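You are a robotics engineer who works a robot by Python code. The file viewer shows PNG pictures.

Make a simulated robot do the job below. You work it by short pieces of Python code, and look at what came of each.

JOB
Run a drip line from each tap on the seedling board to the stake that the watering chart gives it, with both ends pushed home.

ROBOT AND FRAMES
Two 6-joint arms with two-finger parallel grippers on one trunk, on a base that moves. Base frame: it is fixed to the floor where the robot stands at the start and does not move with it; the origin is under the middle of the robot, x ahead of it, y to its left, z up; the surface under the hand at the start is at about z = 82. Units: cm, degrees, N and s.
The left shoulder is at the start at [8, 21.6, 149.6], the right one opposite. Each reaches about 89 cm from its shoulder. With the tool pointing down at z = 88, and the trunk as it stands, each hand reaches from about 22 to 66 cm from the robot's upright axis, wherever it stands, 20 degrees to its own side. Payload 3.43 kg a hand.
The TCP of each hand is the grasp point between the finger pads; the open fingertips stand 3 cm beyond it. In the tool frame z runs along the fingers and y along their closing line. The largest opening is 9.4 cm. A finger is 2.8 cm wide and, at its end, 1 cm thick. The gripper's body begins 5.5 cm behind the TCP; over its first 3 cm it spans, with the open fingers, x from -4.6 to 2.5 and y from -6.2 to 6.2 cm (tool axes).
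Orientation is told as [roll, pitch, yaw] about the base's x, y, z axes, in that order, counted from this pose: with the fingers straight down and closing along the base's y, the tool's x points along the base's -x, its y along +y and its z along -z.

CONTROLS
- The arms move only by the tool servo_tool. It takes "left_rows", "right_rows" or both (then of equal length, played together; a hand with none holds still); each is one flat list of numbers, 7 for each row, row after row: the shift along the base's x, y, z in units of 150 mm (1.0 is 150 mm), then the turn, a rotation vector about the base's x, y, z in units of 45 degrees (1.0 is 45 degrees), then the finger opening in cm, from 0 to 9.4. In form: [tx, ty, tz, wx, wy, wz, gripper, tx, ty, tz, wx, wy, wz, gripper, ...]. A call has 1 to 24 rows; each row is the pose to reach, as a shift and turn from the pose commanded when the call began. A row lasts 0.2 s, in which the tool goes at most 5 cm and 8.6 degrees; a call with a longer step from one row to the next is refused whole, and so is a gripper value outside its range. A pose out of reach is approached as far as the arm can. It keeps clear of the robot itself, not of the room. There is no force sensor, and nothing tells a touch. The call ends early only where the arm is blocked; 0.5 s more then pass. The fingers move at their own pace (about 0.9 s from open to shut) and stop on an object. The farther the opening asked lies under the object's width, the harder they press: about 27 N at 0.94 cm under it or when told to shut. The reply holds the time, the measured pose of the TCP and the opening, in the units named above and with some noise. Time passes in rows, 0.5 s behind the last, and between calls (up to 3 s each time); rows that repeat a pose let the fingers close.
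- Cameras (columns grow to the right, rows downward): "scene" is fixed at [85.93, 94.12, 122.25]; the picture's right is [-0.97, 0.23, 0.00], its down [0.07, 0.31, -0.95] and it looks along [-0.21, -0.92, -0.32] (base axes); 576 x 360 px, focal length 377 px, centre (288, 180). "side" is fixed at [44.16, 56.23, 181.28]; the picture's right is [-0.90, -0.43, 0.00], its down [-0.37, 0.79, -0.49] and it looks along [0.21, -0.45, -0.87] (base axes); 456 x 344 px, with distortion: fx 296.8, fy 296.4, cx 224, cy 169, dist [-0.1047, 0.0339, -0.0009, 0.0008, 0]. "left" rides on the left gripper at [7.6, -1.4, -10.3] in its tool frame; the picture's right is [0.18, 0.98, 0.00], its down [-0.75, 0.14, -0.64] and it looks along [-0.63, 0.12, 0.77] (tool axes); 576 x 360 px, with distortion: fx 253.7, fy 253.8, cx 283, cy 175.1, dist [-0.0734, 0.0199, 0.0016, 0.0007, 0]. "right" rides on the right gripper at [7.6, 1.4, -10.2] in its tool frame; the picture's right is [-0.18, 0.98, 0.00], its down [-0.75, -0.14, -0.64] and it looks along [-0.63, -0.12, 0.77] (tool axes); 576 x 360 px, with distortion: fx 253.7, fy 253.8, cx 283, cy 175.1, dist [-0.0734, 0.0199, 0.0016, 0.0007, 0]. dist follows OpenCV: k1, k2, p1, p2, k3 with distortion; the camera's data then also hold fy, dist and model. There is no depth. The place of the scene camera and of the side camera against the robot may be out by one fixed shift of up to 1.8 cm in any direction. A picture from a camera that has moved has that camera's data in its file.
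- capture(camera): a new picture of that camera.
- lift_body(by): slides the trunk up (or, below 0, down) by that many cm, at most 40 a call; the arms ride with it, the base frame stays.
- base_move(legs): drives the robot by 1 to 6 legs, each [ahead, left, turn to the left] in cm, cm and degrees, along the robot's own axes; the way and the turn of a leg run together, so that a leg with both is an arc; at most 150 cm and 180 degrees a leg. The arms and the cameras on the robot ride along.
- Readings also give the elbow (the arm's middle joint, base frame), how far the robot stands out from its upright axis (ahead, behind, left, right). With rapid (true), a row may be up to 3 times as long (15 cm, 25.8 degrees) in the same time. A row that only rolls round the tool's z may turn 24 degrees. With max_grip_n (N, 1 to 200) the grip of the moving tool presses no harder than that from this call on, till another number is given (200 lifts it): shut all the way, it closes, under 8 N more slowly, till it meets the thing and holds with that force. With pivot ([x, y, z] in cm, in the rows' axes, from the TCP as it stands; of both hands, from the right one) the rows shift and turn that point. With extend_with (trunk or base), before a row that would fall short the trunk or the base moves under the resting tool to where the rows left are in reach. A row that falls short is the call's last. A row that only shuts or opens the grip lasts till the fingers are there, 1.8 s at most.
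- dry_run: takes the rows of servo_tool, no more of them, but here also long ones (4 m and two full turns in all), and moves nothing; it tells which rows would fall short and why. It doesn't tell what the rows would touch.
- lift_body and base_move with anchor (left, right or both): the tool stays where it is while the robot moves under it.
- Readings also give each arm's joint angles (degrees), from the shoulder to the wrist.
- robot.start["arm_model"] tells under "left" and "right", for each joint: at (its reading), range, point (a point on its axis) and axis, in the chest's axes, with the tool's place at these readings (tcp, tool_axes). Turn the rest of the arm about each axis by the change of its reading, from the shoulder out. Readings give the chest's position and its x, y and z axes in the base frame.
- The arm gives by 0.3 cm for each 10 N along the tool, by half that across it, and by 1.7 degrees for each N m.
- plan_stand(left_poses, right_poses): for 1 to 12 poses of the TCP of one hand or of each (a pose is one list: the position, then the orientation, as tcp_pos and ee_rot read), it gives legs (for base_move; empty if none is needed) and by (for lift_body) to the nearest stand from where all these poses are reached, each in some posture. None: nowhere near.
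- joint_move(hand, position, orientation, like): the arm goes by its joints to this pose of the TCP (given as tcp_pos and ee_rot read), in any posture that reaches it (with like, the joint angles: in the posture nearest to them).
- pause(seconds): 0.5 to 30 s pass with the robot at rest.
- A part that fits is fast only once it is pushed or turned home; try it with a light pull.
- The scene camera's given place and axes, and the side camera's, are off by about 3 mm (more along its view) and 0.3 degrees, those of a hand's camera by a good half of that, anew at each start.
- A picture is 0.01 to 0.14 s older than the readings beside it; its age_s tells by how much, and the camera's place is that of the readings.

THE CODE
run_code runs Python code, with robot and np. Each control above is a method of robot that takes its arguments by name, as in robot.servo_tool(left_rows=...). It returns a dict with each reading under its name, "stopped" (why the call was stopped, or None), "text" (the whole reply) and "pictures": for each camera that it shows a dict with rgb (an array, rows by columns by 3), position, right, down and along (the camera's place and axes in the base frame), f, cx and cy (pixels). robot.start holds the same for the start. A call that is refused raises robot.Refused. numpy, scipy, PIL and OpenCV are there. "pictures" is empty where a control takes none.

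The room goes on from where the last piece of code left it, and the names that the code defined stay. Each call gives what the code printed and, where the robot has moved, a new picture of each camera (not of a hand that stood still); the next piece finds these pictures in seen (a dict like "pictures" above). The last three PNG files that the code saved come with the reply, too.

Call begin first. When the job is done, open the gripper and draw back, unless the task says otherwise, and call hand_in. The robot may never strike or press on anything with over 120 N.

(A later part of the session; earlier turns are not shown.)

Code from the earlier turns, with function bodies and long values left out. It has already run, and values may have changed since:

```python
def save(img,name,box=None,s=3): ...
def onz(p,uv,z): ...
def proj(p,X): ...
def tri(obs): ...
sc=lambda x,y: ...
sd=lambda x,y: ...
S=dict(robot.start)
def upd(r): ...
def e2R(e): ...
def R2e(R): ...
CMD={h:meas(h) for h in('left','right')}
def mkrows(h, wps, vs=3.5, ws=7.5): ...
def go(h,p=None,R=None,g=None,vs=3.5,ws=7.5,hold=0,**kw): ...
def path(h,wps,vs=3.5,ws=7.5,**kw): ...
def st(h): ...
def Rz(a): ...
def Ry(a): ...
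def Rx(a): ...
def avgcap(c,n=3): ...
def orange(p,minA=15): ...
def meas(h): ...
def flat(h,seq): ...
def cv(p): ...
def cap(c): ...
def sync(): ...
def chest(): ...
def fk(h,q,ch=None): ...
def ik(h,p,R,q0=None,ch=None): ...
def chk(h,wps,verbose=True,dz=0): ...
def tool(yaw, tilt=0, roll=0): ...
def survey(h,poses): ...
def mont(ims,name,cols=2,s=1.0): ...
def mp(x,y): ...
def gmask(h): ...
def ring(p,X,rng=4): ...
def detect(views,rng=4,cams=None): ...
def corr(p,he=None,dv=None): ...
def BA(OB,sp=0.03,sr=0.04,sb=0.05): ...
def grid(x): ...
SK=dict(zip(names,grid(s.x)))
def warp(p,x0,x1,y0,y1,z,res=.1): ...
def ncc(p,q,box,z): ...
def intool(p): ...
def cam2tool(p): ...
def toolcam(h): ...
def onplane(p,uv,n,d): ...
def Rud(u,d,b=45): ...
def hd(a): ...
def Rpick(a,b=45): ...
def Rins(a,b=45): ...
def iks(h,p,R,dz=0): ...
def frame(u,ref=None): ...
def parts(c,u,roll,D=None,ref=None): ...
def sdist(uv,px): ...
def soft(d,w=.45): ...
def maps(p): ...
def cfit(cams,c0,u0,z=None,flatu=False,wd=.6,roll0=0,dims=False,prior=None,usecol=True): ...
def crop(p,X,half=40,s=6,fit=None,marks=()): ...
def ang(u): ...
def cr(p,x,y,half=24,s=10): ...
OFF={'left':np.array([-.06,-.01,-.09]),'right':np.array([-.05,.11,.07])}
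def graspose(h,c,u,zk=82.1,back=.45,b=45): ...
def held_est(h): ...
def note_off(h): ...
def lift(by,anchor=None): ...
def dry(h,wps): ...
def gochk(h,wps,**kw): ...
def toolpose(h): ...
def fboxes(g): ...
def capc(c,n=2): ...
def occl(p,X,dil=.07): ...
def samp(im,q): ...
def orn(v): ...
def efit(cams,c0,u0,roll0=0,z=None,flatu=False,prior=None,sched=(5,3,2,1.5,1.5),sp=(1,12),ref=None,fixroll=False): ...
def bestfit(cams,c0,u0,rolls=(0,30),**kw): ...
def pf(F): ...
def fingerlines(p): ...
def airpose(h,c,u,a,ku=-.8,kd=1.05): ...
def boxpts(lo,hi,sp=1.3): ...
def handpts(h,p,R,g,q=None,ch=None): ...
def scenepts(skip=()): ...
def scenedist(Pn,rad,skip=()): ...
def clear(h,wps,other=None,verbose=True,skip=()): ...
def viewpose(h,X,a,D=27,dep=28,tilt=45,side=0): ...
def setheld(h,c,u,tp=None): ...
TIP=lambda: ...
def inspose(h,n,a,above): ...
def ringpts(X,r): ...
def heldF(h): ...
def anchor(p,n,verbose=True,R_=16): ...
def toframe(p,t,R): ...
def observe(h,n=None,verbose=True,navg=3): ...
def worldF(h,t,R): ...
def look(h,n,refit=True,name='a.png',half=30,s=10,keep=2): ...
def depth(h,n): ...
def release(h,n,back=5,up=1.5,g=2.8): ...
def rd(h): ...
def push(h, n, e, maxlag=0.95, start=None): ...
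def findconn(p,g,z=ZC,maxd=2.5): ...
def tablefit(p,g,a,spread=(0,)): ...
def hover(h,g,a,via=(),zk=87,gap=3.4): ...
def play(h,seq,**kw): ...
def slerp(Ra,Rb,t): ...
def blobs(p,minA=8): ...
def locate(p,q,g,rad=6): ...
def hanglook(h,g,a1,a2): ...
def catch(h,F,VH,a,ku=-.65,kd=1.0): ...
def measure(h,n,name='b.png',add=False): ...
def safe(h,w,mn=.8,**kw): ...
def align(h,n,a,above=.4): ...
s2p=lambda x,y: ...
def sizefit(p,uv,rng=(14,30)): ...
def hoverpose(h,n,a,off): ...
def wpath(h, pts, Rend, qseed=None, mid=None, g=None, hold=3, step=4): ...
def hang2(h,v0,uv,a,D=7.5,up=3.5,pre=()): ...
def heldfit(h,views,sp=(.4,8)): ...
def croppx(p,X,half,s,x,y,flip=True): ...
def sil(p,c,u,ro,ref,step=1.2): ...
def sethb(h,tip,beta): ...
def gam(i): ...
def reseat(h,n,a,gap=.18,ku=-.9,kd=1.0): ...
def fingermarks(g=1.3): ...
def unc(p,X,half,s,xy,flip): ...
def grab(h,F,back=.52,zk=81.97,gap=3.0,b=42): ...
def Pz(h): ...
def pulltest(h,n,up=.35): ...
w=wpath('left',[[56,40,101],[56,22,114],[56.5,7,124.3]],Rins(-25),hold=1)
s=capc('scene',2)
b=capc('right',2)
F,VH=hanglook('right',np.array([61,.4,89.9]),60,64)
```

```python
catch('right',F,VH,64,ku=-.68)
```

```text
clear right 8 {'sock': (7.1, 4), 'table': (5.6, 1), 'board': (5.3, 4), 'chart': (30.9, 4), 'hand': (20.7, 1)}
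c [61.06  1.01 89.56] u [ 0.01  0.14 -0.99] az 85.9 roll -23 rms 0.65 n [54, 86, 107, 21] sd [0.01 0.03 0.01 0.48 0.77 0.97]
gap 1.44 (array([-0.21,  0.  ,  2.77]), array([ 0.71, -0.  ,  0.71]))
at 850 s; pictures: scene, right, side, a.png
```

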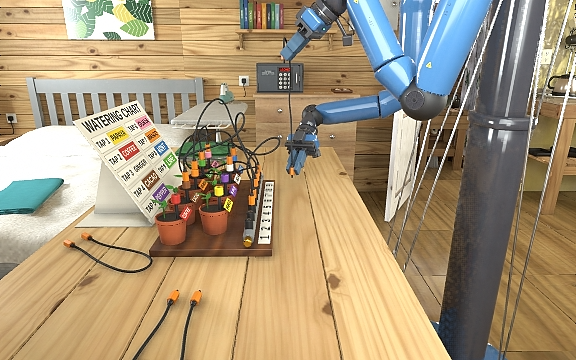

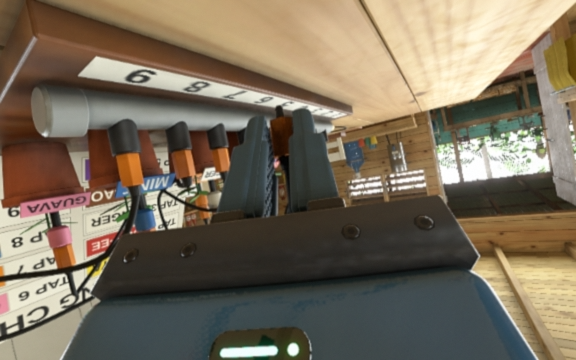

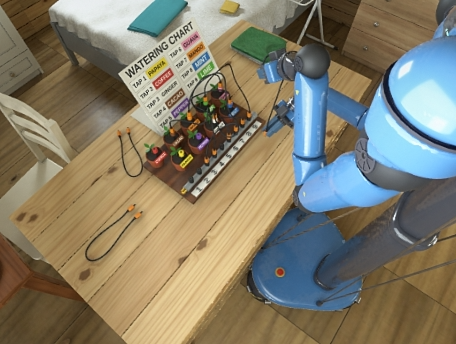

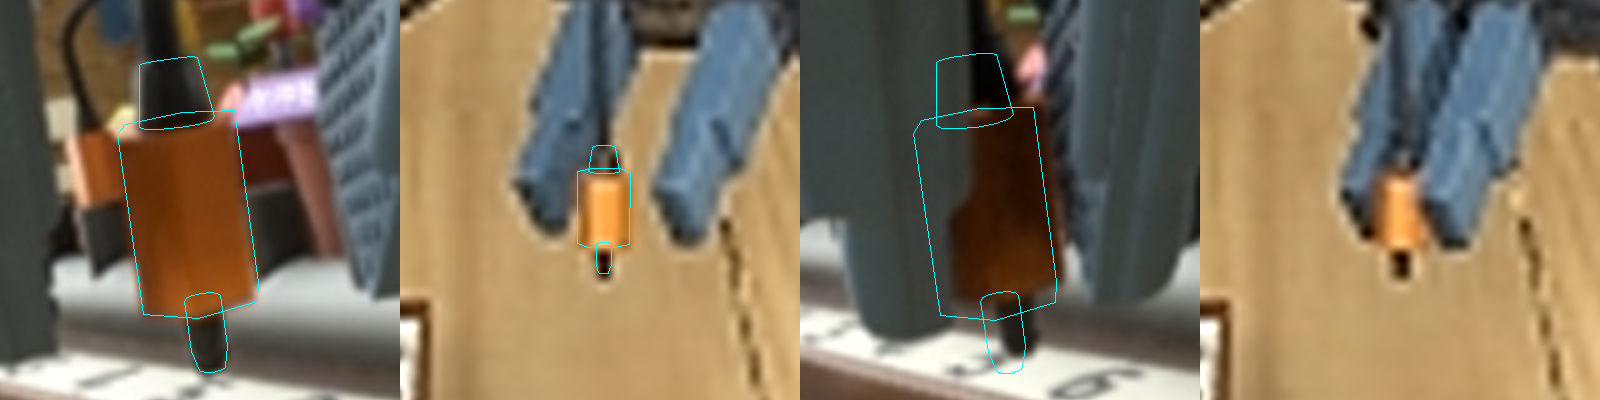

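```python
pv,Rv=viewpose('left',SK['T5']+[0,0,1],-64,28,26); ph,Rh=hoverpose('right','T5',55,[-7,0,1.8]); print(pv,ph)
safe('right',[([60,2,94],Rins(60),None,0)])
safe('left',[([58,20,114],Rins(-45),None,0),([60,30,104],Rins(-60),None),(pv,Rv,None,1)])
safe('right',[([60,10,94],Rins(56),None),(ph,Rh,None,3)],vs=2)
F=measure('right','T5'); print(Pz('right'))
```

```text
[67.63 26.74 99.43] [63.7  13.15 93.79]
clear right 2 {'sock': (8.0, 0), 'table': (7.5, 0), 'board': (7.0, 0), 'chart': (32.1, 0), 'hand': (17.0, 1)}
clear left 18 {'sock': (6.4, 16), 'table': (14.5, 16), 'board': (12.7, 16), 'chart': (28.3, 16), 'hand': (16.8, 4)}
clear right 9 {'sock': (5.8, 5), 'table': (8.8, 5), 'board': (7.0, 5), 'chart': (28.9, 5), 'hand': (9.6, 5)}
anchor right [0. 0. 0.] []
anchor left [ 0.04  0.08 -0.14] [('T5', np.float64(0.73), [0.2, -0.2])]
held right c [-0.19 -0.05  2.77] beta 44.7 uy -0.5 tip [ 1.22 -0.07  4.2 ] roll 8 rms 0.47 [50, 54] [0.01 0.01 0.01 0.26 0.69 1.67]
3.08
at 861 s; pictures: scene, right, left, side, b.png
```

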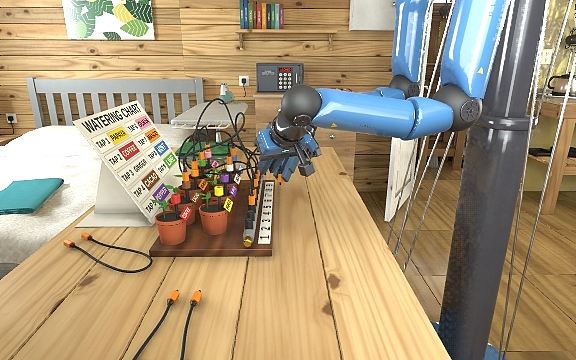

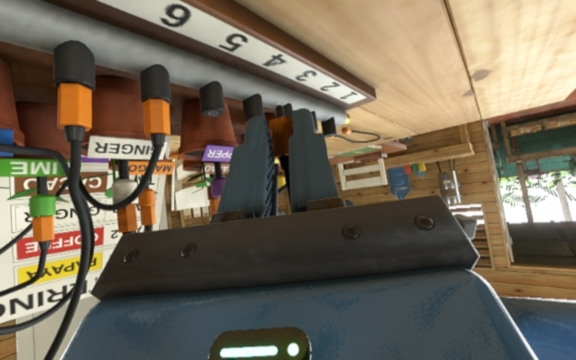

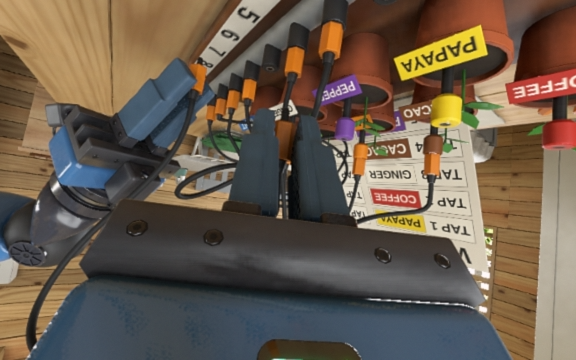

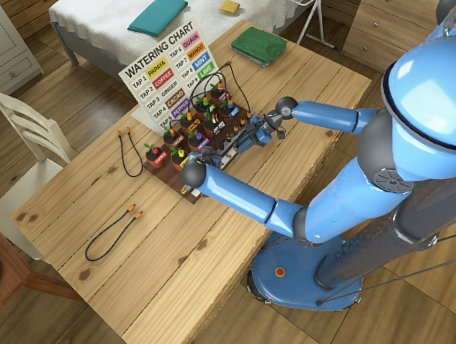

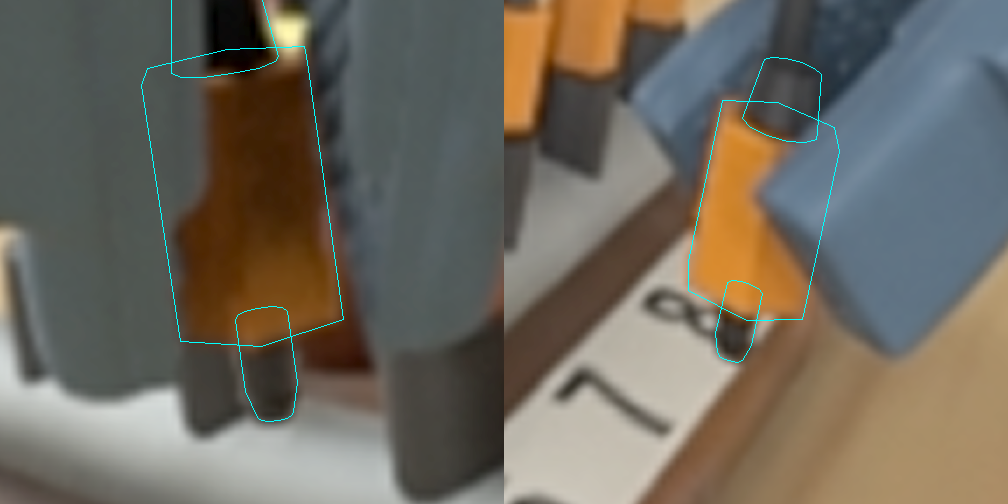

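```python
ph,Rh=hoverpose('right','T5',14,[-5,-.5,1.5]); safe('right',[(ph,Rh,None,0)],vs=2)
e,W,ab=align('right','T5',14)
```

```text
clear right 6 {'sock': (4.2, 5), 'table': (8.5, 5), 'board': (6.7, 5), 'chart': (27.5, 5), 'hand': (5.7, 5)}
clear right 7 {'sock': (1.5, 3), 'table': (7.4, 3), 'board': (5.6, 3), 'chart': (22.5, 3), 'hand': (3.3, 3)}
held right c [-0.19 -0.05  2.77] beta 44.1 uy -0.4 tip [ 1.21 -0.06  4.21] roll 7 rms 0.42 [48, 20, 55] [0.01 0.01 0.01 0.26 0.59 1.91]
tip-socket [-0.08  0.08  0.51] axis [1.  0.2] tool-cmd [-0.11  0.05  0.1 ] anch 1 0
at 864 s; pictures: scene, right, side, a.png
```

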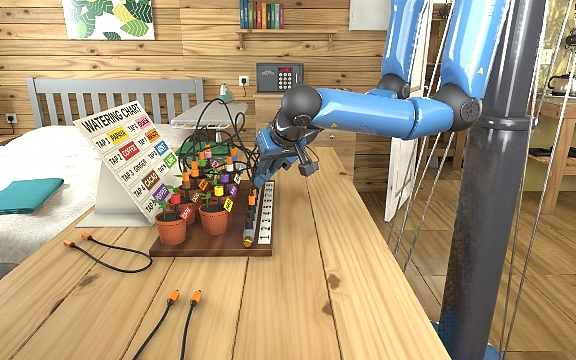

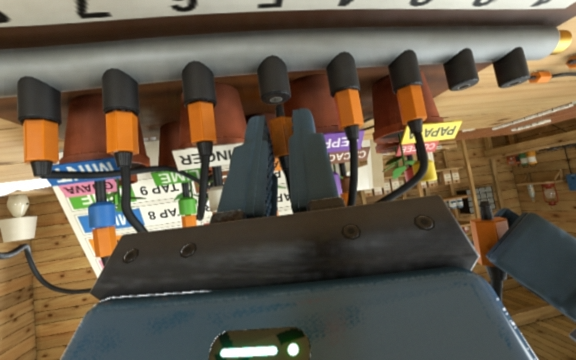

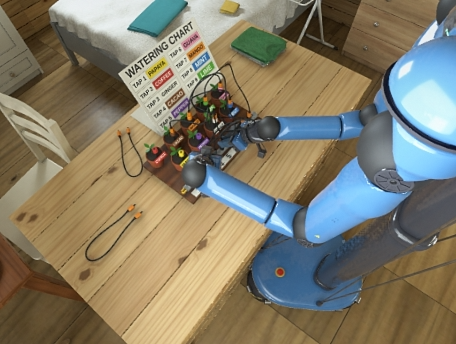

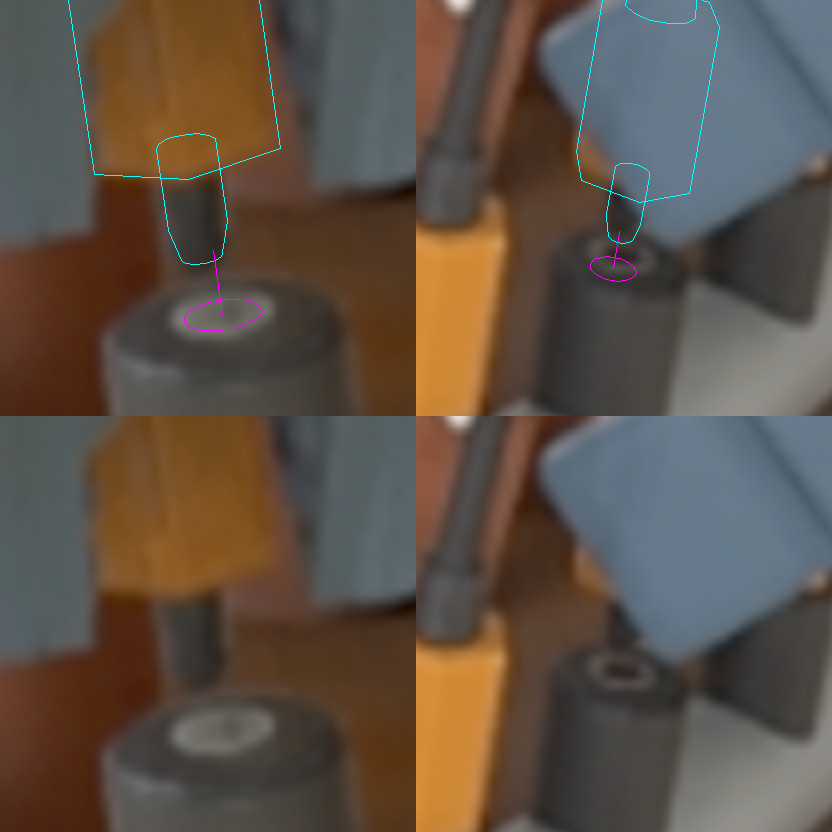

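```python
print(push('right','T5',np.array([-.05,.085,.45])))
```

```text
cmd depth 0.55 real 0.28 lag [-0.06 -0.1   0.27] gap 1.44
cmd depth 1.15 real 0.51 lag [-0.05 -0.07  0.64] gap 1.44
cmd depth 1.45 real 0.93 lag [-0.05 -0.    0.52] gap 1.44
cmd depth 1.60 real 0.92 lag [-0.13 -0.01  0.68] gap 1.44
cmd depth 0.65 real 0.81 lag [-0.05 -0.06 -0.17] gap 1.44
cmd depth 0.92 real 0.80 lag [-0.06 -0.11  0.12] gap 1.44
True
at 870 s; pictures: scene, right, side, b.png
```

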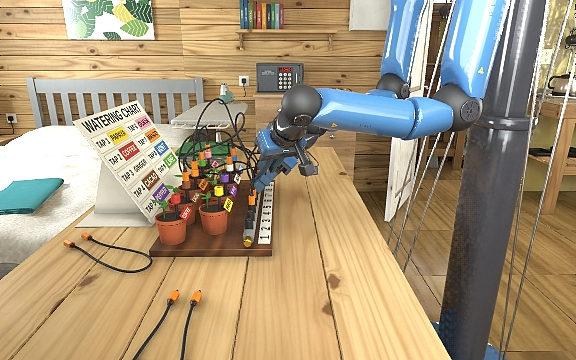

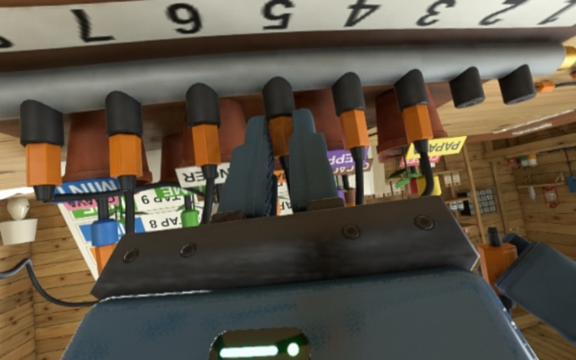

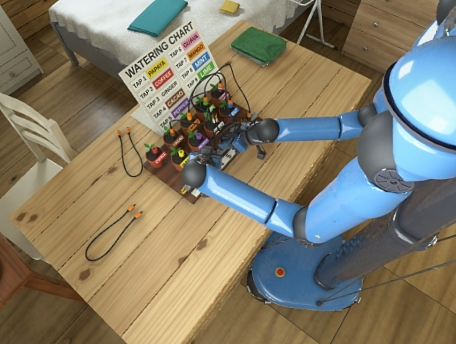

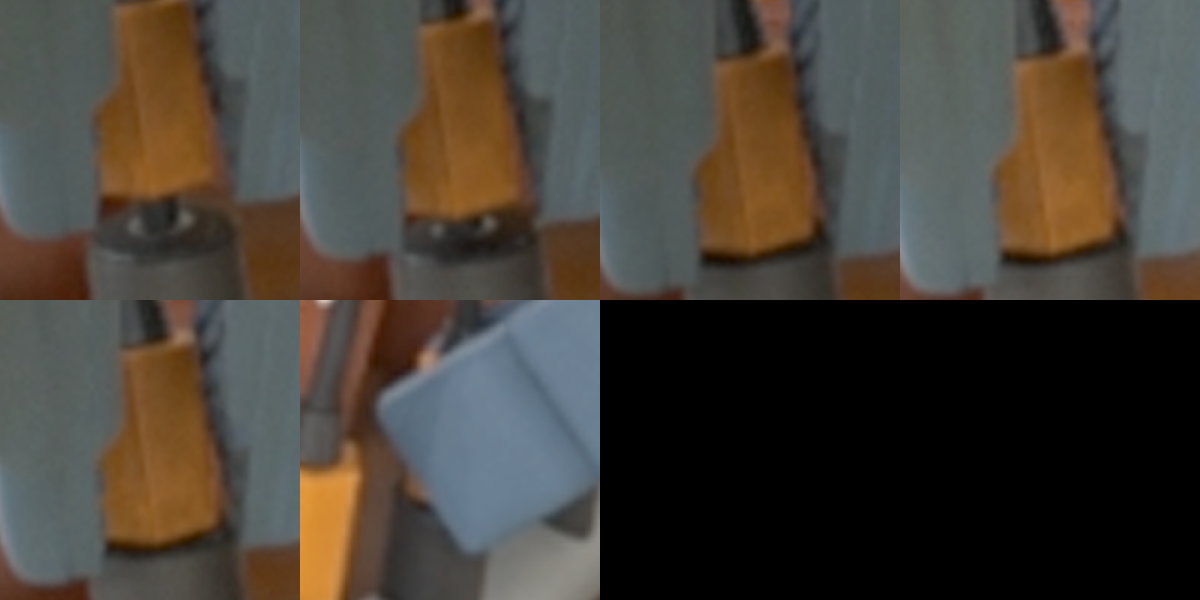

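```python
def pulltest(h,n,up=.35):
    p=CMD[h][0].copy(); f=lambda:np.mean([rd(h) for _ in range(3)],0); z0=f()[2]; im=[gam(crop(capc(h,2),SK[n]+[0,0,.3],16,10))[::-1,::-1]]
    go(h,p+[0,0,up],vs=.3,hold=3); z1=f()[2]; im.append(gam(crop(capc(h,2),SK[n]+[0,0,.3],16,10))[::-1,::-1])
    go(h,p+[0,0,.05],vs=.3,hold=2); z2=f()[2]; print('rose',round(z1-z0,2),'of',up,'back',round(z2-z0,2)); mont(im,'a.png',2); return z1-z0<.12
if pulltest('right','T5',.42):
    release('right','T5',5,1.2,2.4)
    p,R=CMD['right']; safe('right',[(p+[-5,-3,.5],Rins(20),None,2)],vs=2)
    a=capc('left',2); save(gam(crop(a,SK['T5']+[0,0,3],70,5))[::-1,::-1],'b.png',None,1)
```

```text
rose 0.13 of 0.42 back 0.13
at 872 s; pictures: scene, side, a.png
```

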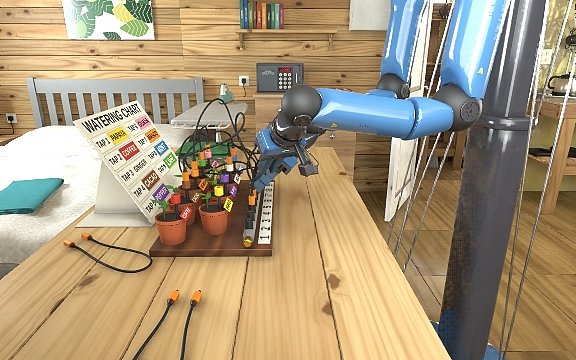

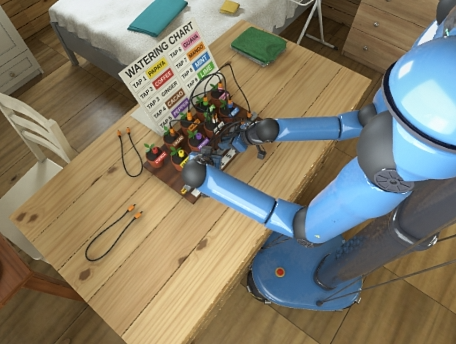

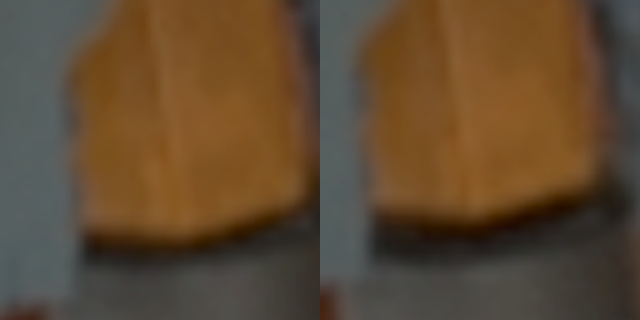

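```python
def probe(h,n,dzs,cols=4):
    p=CMD[h][0].copy(); f=lambda:np.mean([rd(h) for _ in range(3)],0); r0=f(); im=[]
    for dz in dzs:
        go(h,p+[0,0,dz],vs=.3,hold=3); r=f(); print('cmd %+.2f real %+.2f'%(dz,(r-r0)[2]),'lag',r-CMD[h][0]-OFF[h],S[h+'_finger_gap'])
        im.append(gam(crop(capc(h,2),SK[n]+[0,0,.6],22,8))[::-1,::-1])
    mont(im,'a.png',cols)
probe('right','T5',[-.55,-.85,-.95,-.1])
```

```text
cmd -0.55 real -0.06 lag [-0.04 -0.01  0.67] 1.44
cmd -0.85 real -0.16 lag [-0.07  0.03  0.87] 1.44
cmd -0.95 real -0.11 lag [-0.01  0.02  1.02] 1.44
cmd -0.10 real -0.10 lag [-0.03 -0.01  0.17] 1.44
at 876 s; pictures: scene, side, a.png
```

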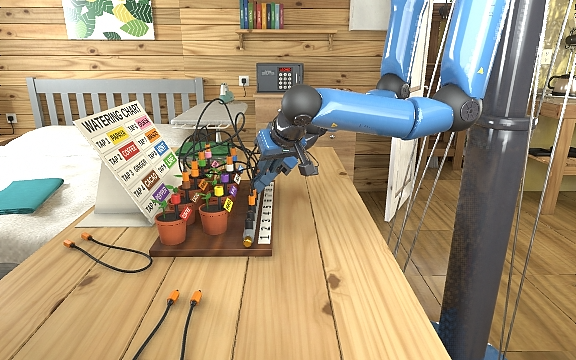

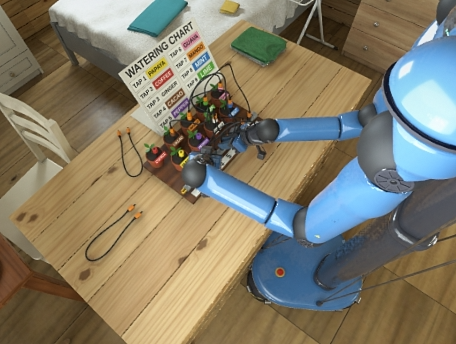

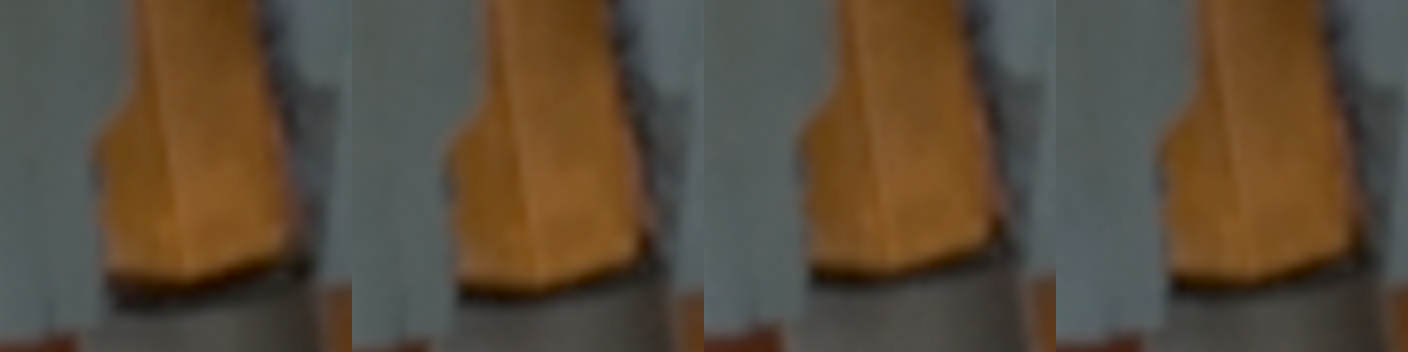

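```python
probe('right','T5',[.15,.3,.42,.52,.15],5)
```

```text
cmd +0.15 real -0.11 lag [-0.04 -0.02 -0.09] 1.44
cmd +0.30 real -0.10 lag [-0.04  0.02 -0.23] 1.44
cmd +0.42 real -0.05 lag [-0.04  0.04 -0.3 ] 1.44
cmd +0.52 real +0.14 lag [-0.13 -0.03 -0.21] 1.44
cmd +0.15 real +0.17 lag [ 0.   -0.06  0.2 ] 1.44
at 881 s; pictures: scene, side, a.png
```

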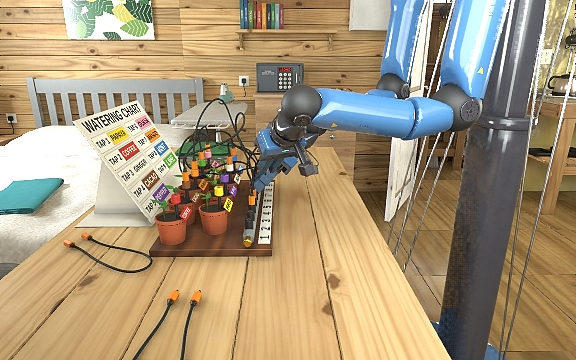

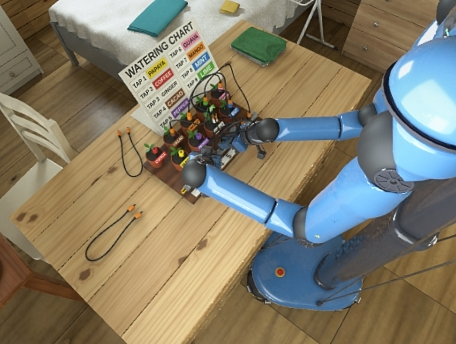

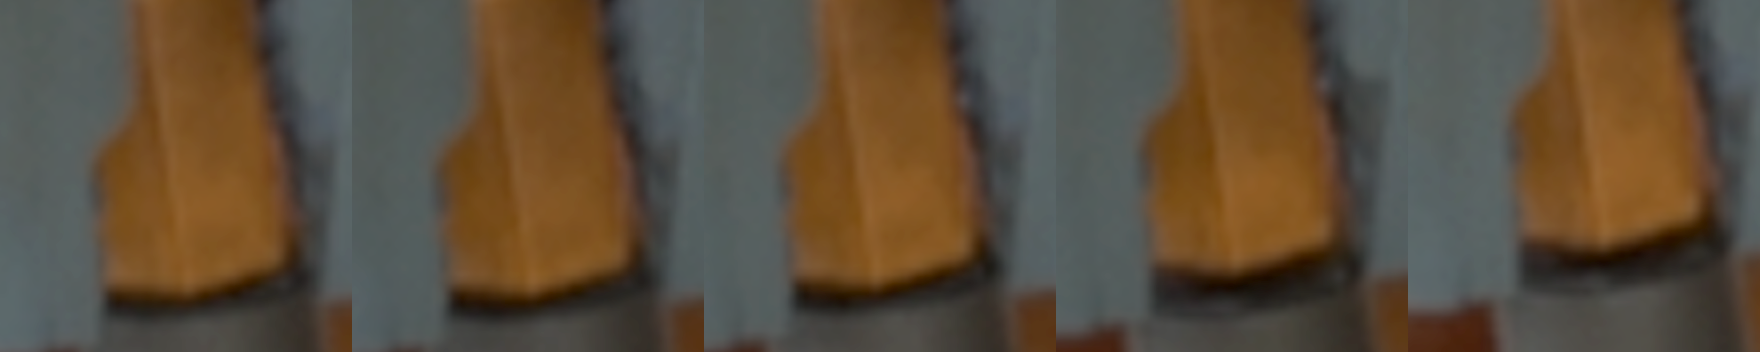

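```python
probe('right','T5',[-.7,-1.0,-1.1,-.3,-.02,-.2],6)
```

```text
cmd -0.70 real -0.13 lag [-0.03  0.01  0.77] 1.44
cmd -1.00 real -0.35 lag [ 0.04 -0.05  0.84] 1.44
cmd -1.10 real -0.34 lag [0.   0.02 0.96] 1.44
cmd -0.30 real -0.27 lag [0.08 0.   0.23] 1.44
cmd -0.02 real -0.37 lag [ 0.06  0.04 -0.15] 1.44
cmd -0.20 real -0.30 lag [0.03 0.03 0.1 ] 1.44
at 887 s; pictures: scene, side
```

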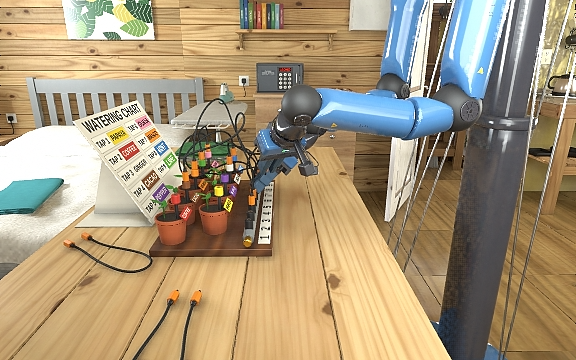

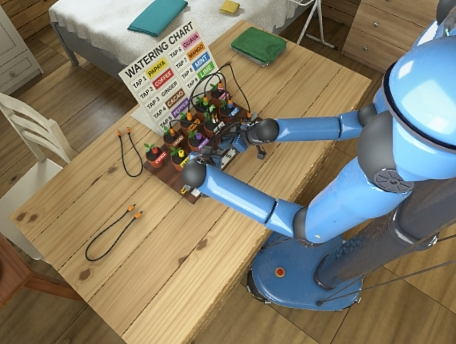

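```python
release('right','T5',5,.6,2.4)
b=capc('right',4)
mont([gam(crop(b,SK[n]+[0,0,.5],20,9))[::-1,::-1] for n in('T3','T4','T5','T6','T7','T8')],'b.png',3)
```

```text
at 890 s; pictures: scene, right, side, b.png
```

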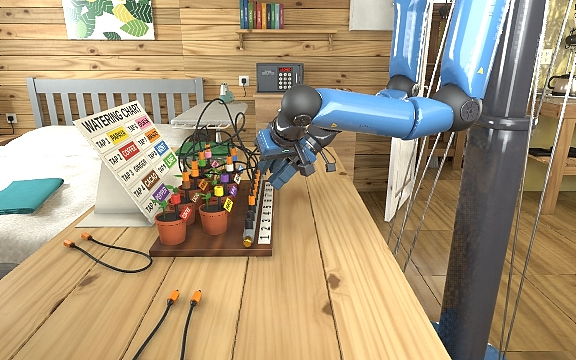

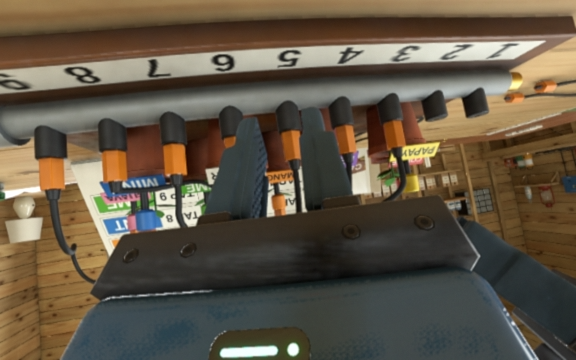

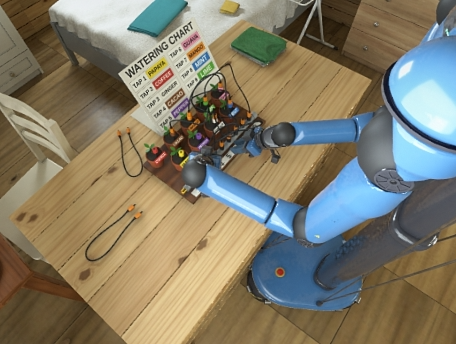

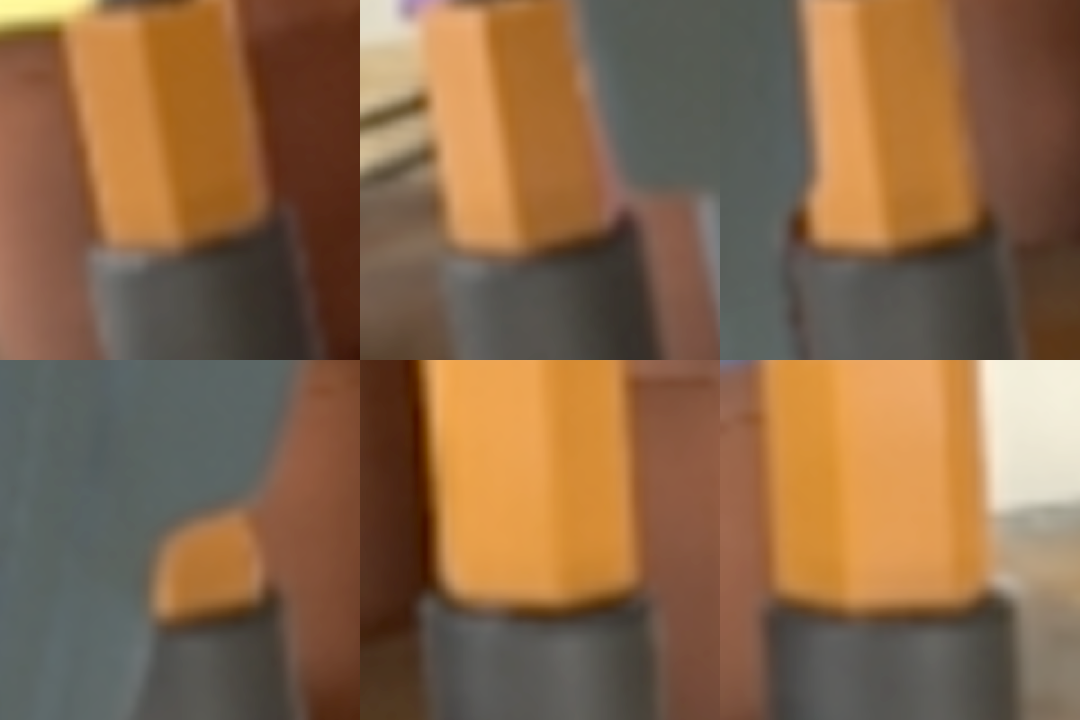

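```python
p,R=CMD['right']; safe('right',[(p+[-5,-3,.5],Rins(24),1.5),([57,2,99],Rins(36),None),([58,0,108],Rins(36),None,2)],vs=2.5)
a=capc('left',2); b=capc('right',2); s=capc('scene',2); d=capc('side',3)
X=np.array([70,19,100.])
mont([gam(crop(a,X,140,2))[::-1,::-1],gam(crop(b,X,140,2))[::-1,::-1],crop(s,X,70,4),crop(d,X,56,5)],'a.png',2)
```

```text
clear right 14 {'sock': (4.4, 0), 'table': (6.7, 0), 'board': (5.0, 0), 'chart': (28.2, 0), 'hand': (8.5, 0)}
at 893 s; pictures: scene, right, side, a.png
```

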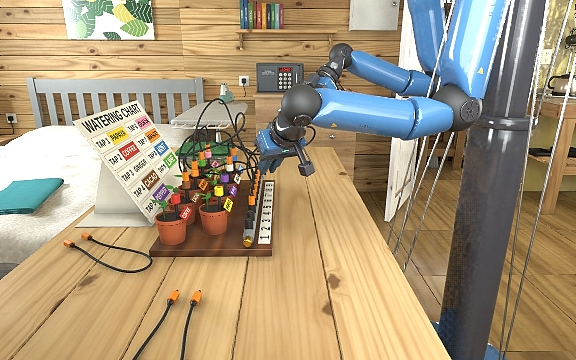

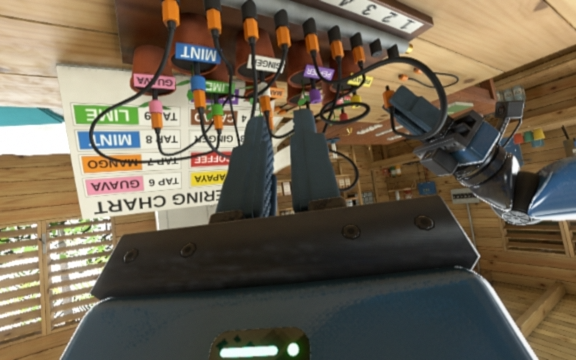

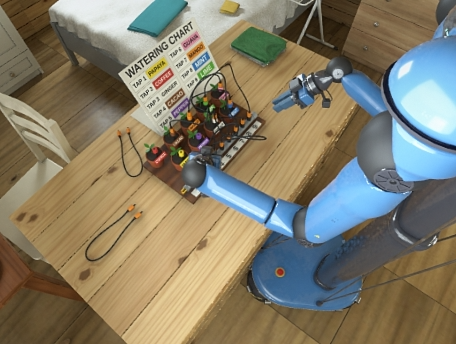

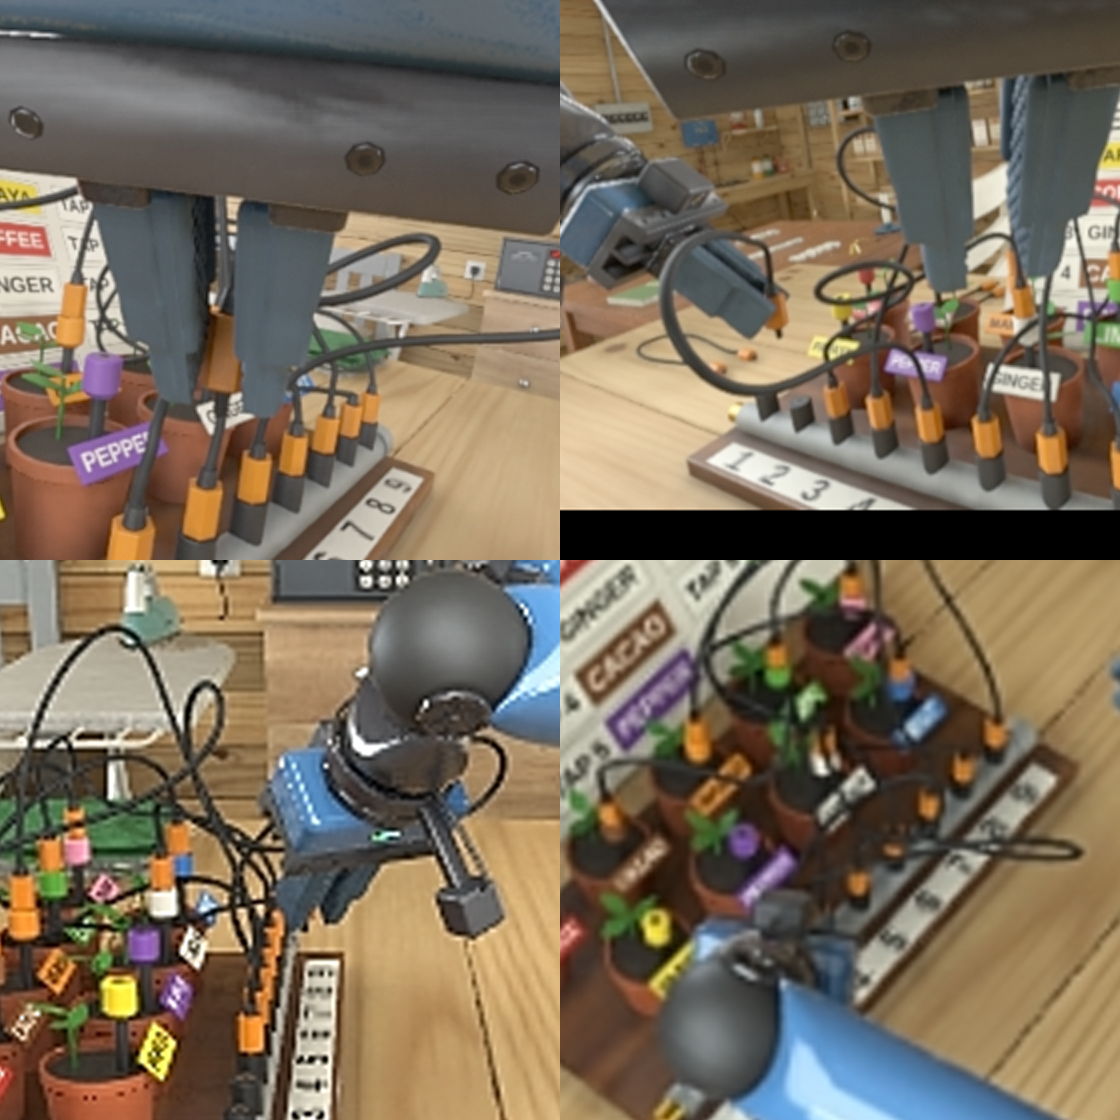

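```python
p,R=inspose('left','purple',-72,2.0); print(p)
safe('left',[([66,33,101],R,None),([70,35,101],R,None),([76,32,101],R,None,2)],vs=2.5)
a=capc('left',2); b=capc('right',2); s=capc('scene',2)
X=np.array([75,24,100.])
mont([gam(crop(a,X,140,2))[::-1,::-1],gam(crop(b,X,140,2))[::-1,::-1],crop(s,X,70,4)],'a.png',3)
```

```text
[ 78.14  21.76 100.17]
clear left 10 {'sock': (4.4, 7), 'table': (15.1, 0), 'board': (13.3, 0), 'chart': (23.7, 7), 'hand': (23.7, 0)}
at 895 s; pictures: scene, left, side, a.png
```

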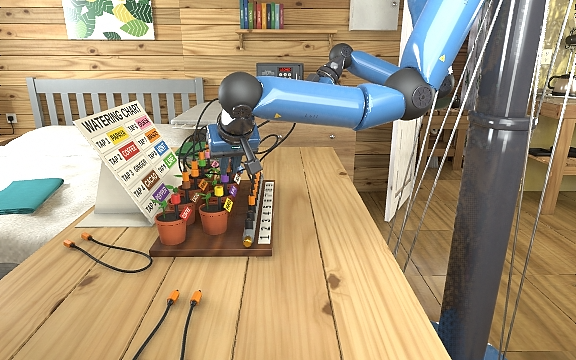

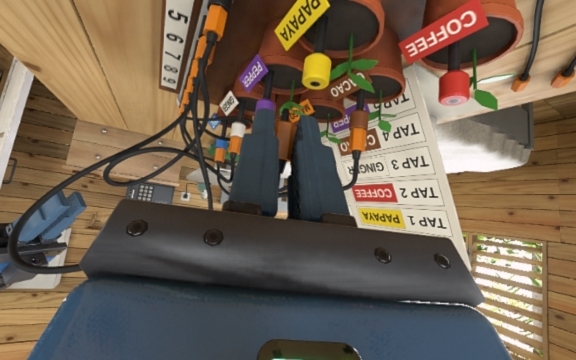

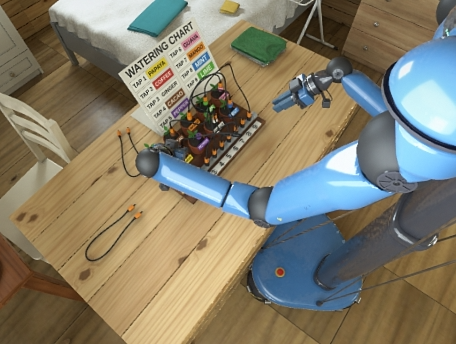

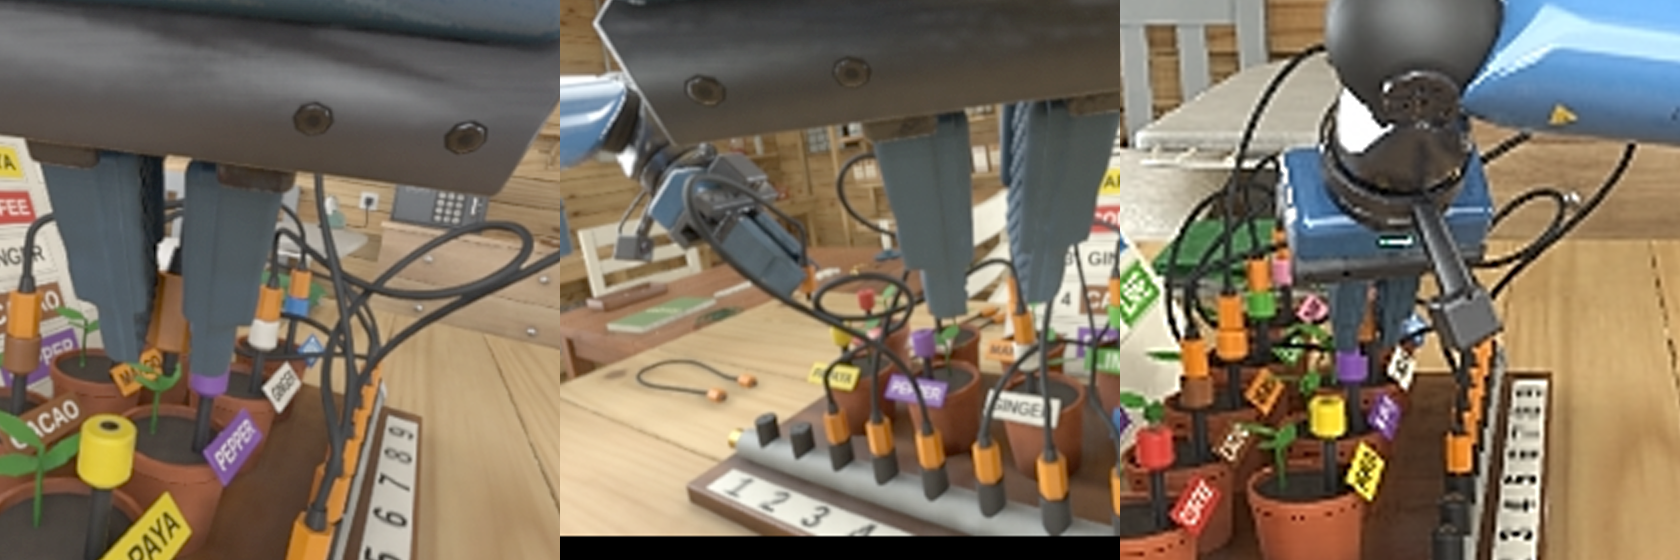

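```python
safe('left',[(p,R,None,2)],vs=1.5)
pv,Rv=viewpose('right',SK['purple']+[0,0,1.3],30,30,29); safe('right',[(pv,Rv,None,3)],vs=2)
F=measure('left','purple'); print(Pz('left'),S['left_finger_gap'])
```

```text
clear left 7 {'sock': (3.0, 4), 'table': (15.3, 4), 'board': (13.5, 4), 'chart': (20.1, 4), 'hand': (21.2, 4)}
clear right 10 {'sock': (12.1, 6), 'table': (23.1, 0), 'board': (21.5, 2), 'chart': (33.3, 6), 'hand': (6.2, 6)}
anchor left [ 0.01  0.   -0.  ] [('purple', np.float64(0.95), [0.0, -0.0])]
anchor right [0.   0.06 0.1 ] [('yellow', np.float64(0.94), [0.2, 0.3])]
held left c [-0.53  0.03  2.81] beta 49.7 uy -0.0 tip [1.   0.02 4.11] roll -6 rms 0.48 [48, 31] [0.01 0.01 0.03 0.23 0.9  6.89]
3.01 1.28
at 900 s; pictures: scene, right, left, side, b.png
```

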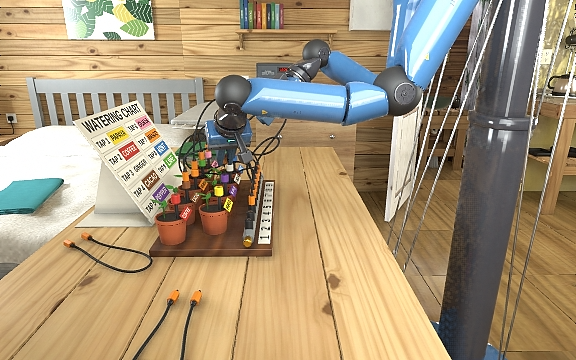

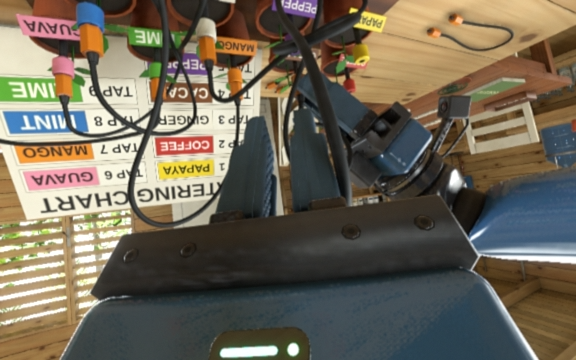

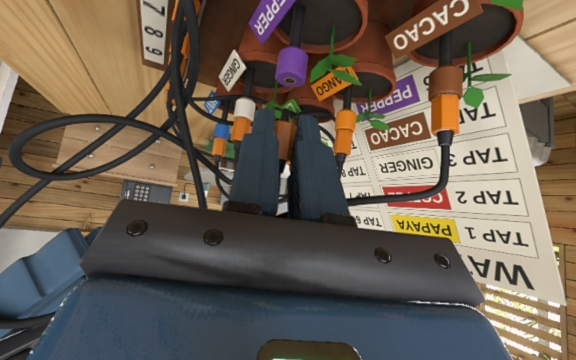

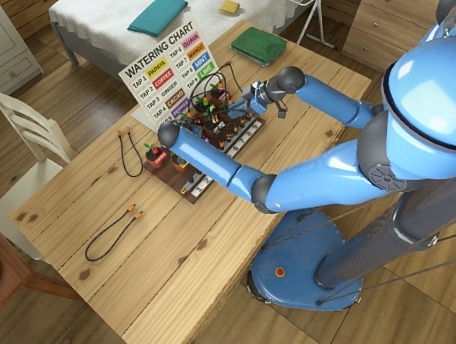

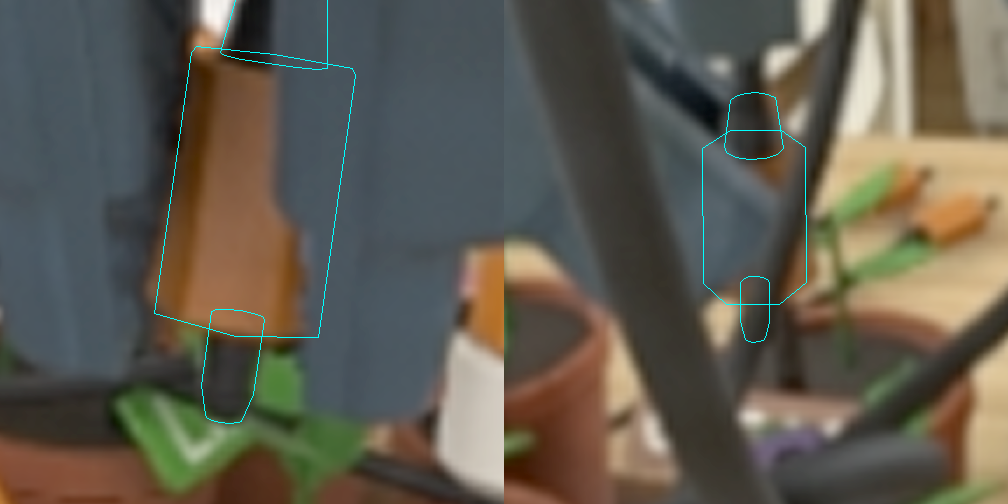

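```python
pv,Rv=viewpose('right',SK['purple']+[0,0,1.3],47,30,32); p0,R0_=CMD['right']
safe('right',[(p0-3*hd(30)+[0,0,1],R0_,None),(pv,Rv,None,3)],vs=2)
sethb('left',[.85,.03,4.27],45); F=measure('left','purple'); print(Pz('left'),S['left_finger_gap'])
```

```text
clear right 8 {'sock': (11.0, 4), 'table': (24.0, 0), 'board': (22.2, 0), 'chart': (31.4, 4), 'hand': (7.6, 0)}
anchor left [-0.   -0.01  0.01] [('purple', np.float64(0.95), [-0.0, 0.0])]
anchor right [ 0.07 -0.04  0.  ] [('yellow', np.float64(0.93), [-0.3, 0.1])]
held left c [-0.54  0.03  2.84] beta 49.2 uy 0.0 tip [0.98 0.03 4.16] roll 21 rms 0.45 [49, 49] [0.01 0.01 0.02 0.23 0.87 3.79]
3.06 1.28
at 902 s; pictures: scene, right, side, b.png
```

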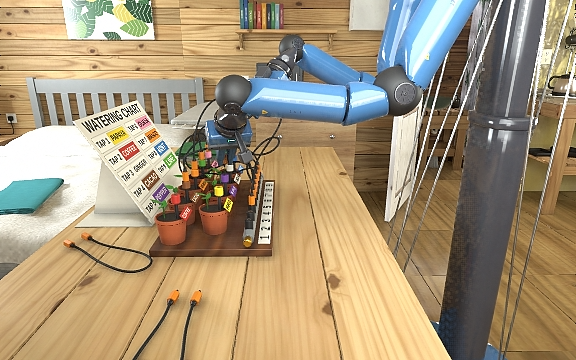

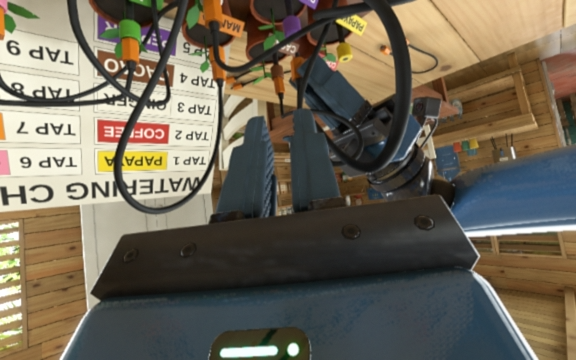

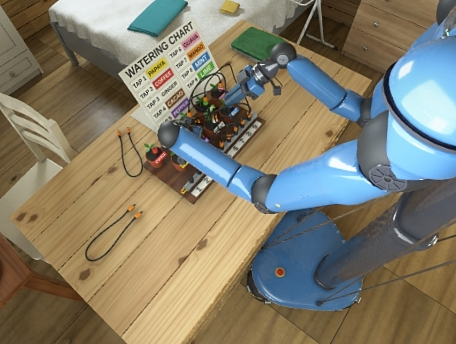

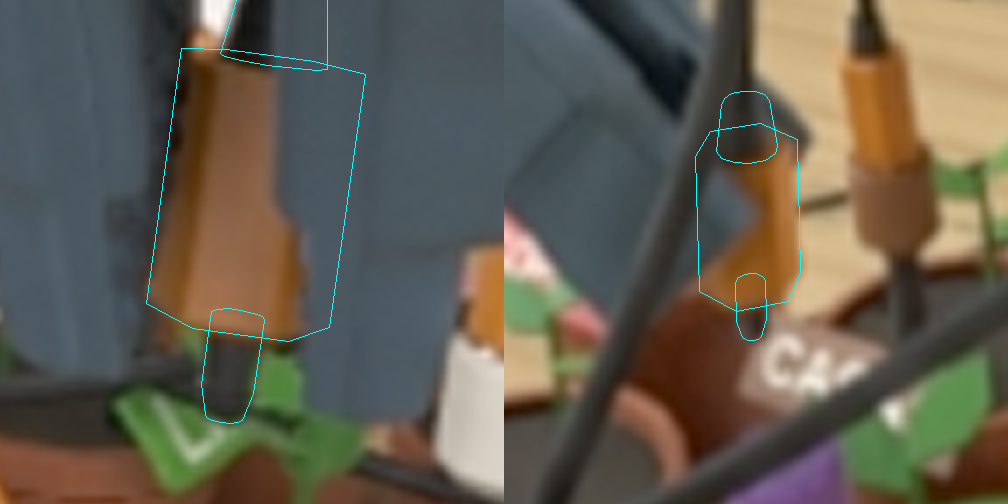

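```python
pv,Rv=viewpose('right',SK['purple']+[0,0,1.3],47,29,39,tilt=37)
safe('right',[(pv,Rv,None,3)],vs=2)
e,W,ab=align('left','purple',-72)
```

```text
clear right 5 {'sock': (10.8, 1), 'table': (25.2, 0), 'board': (23.4, 0), 'chart': (30.3, 1), 'hand': (6.2, 1)}
clear left 6 {'sock': (1.3, 2), 'table': (13.4, 2), 'board': (11.6, 2), 'chart': (18.9, 2), 'hand': (6.9, 0)}
held left c [-0.5   0.02  2.78] beta 49.7 uy -0.3 tip [1.03 0.02 4.08] roll 31 rms 0.57 [51, 43, 46] [0.01 0.01 0.01 0.23 0.66 3.77]
tip-socket [ 0.05 -0.04  0.23] axis [-0.7  0.1] tool-cmd [ 0.11 -0.1  -0.18] anch 1 0
at 904 s; pictures: scene, right, left, side, a.png
```

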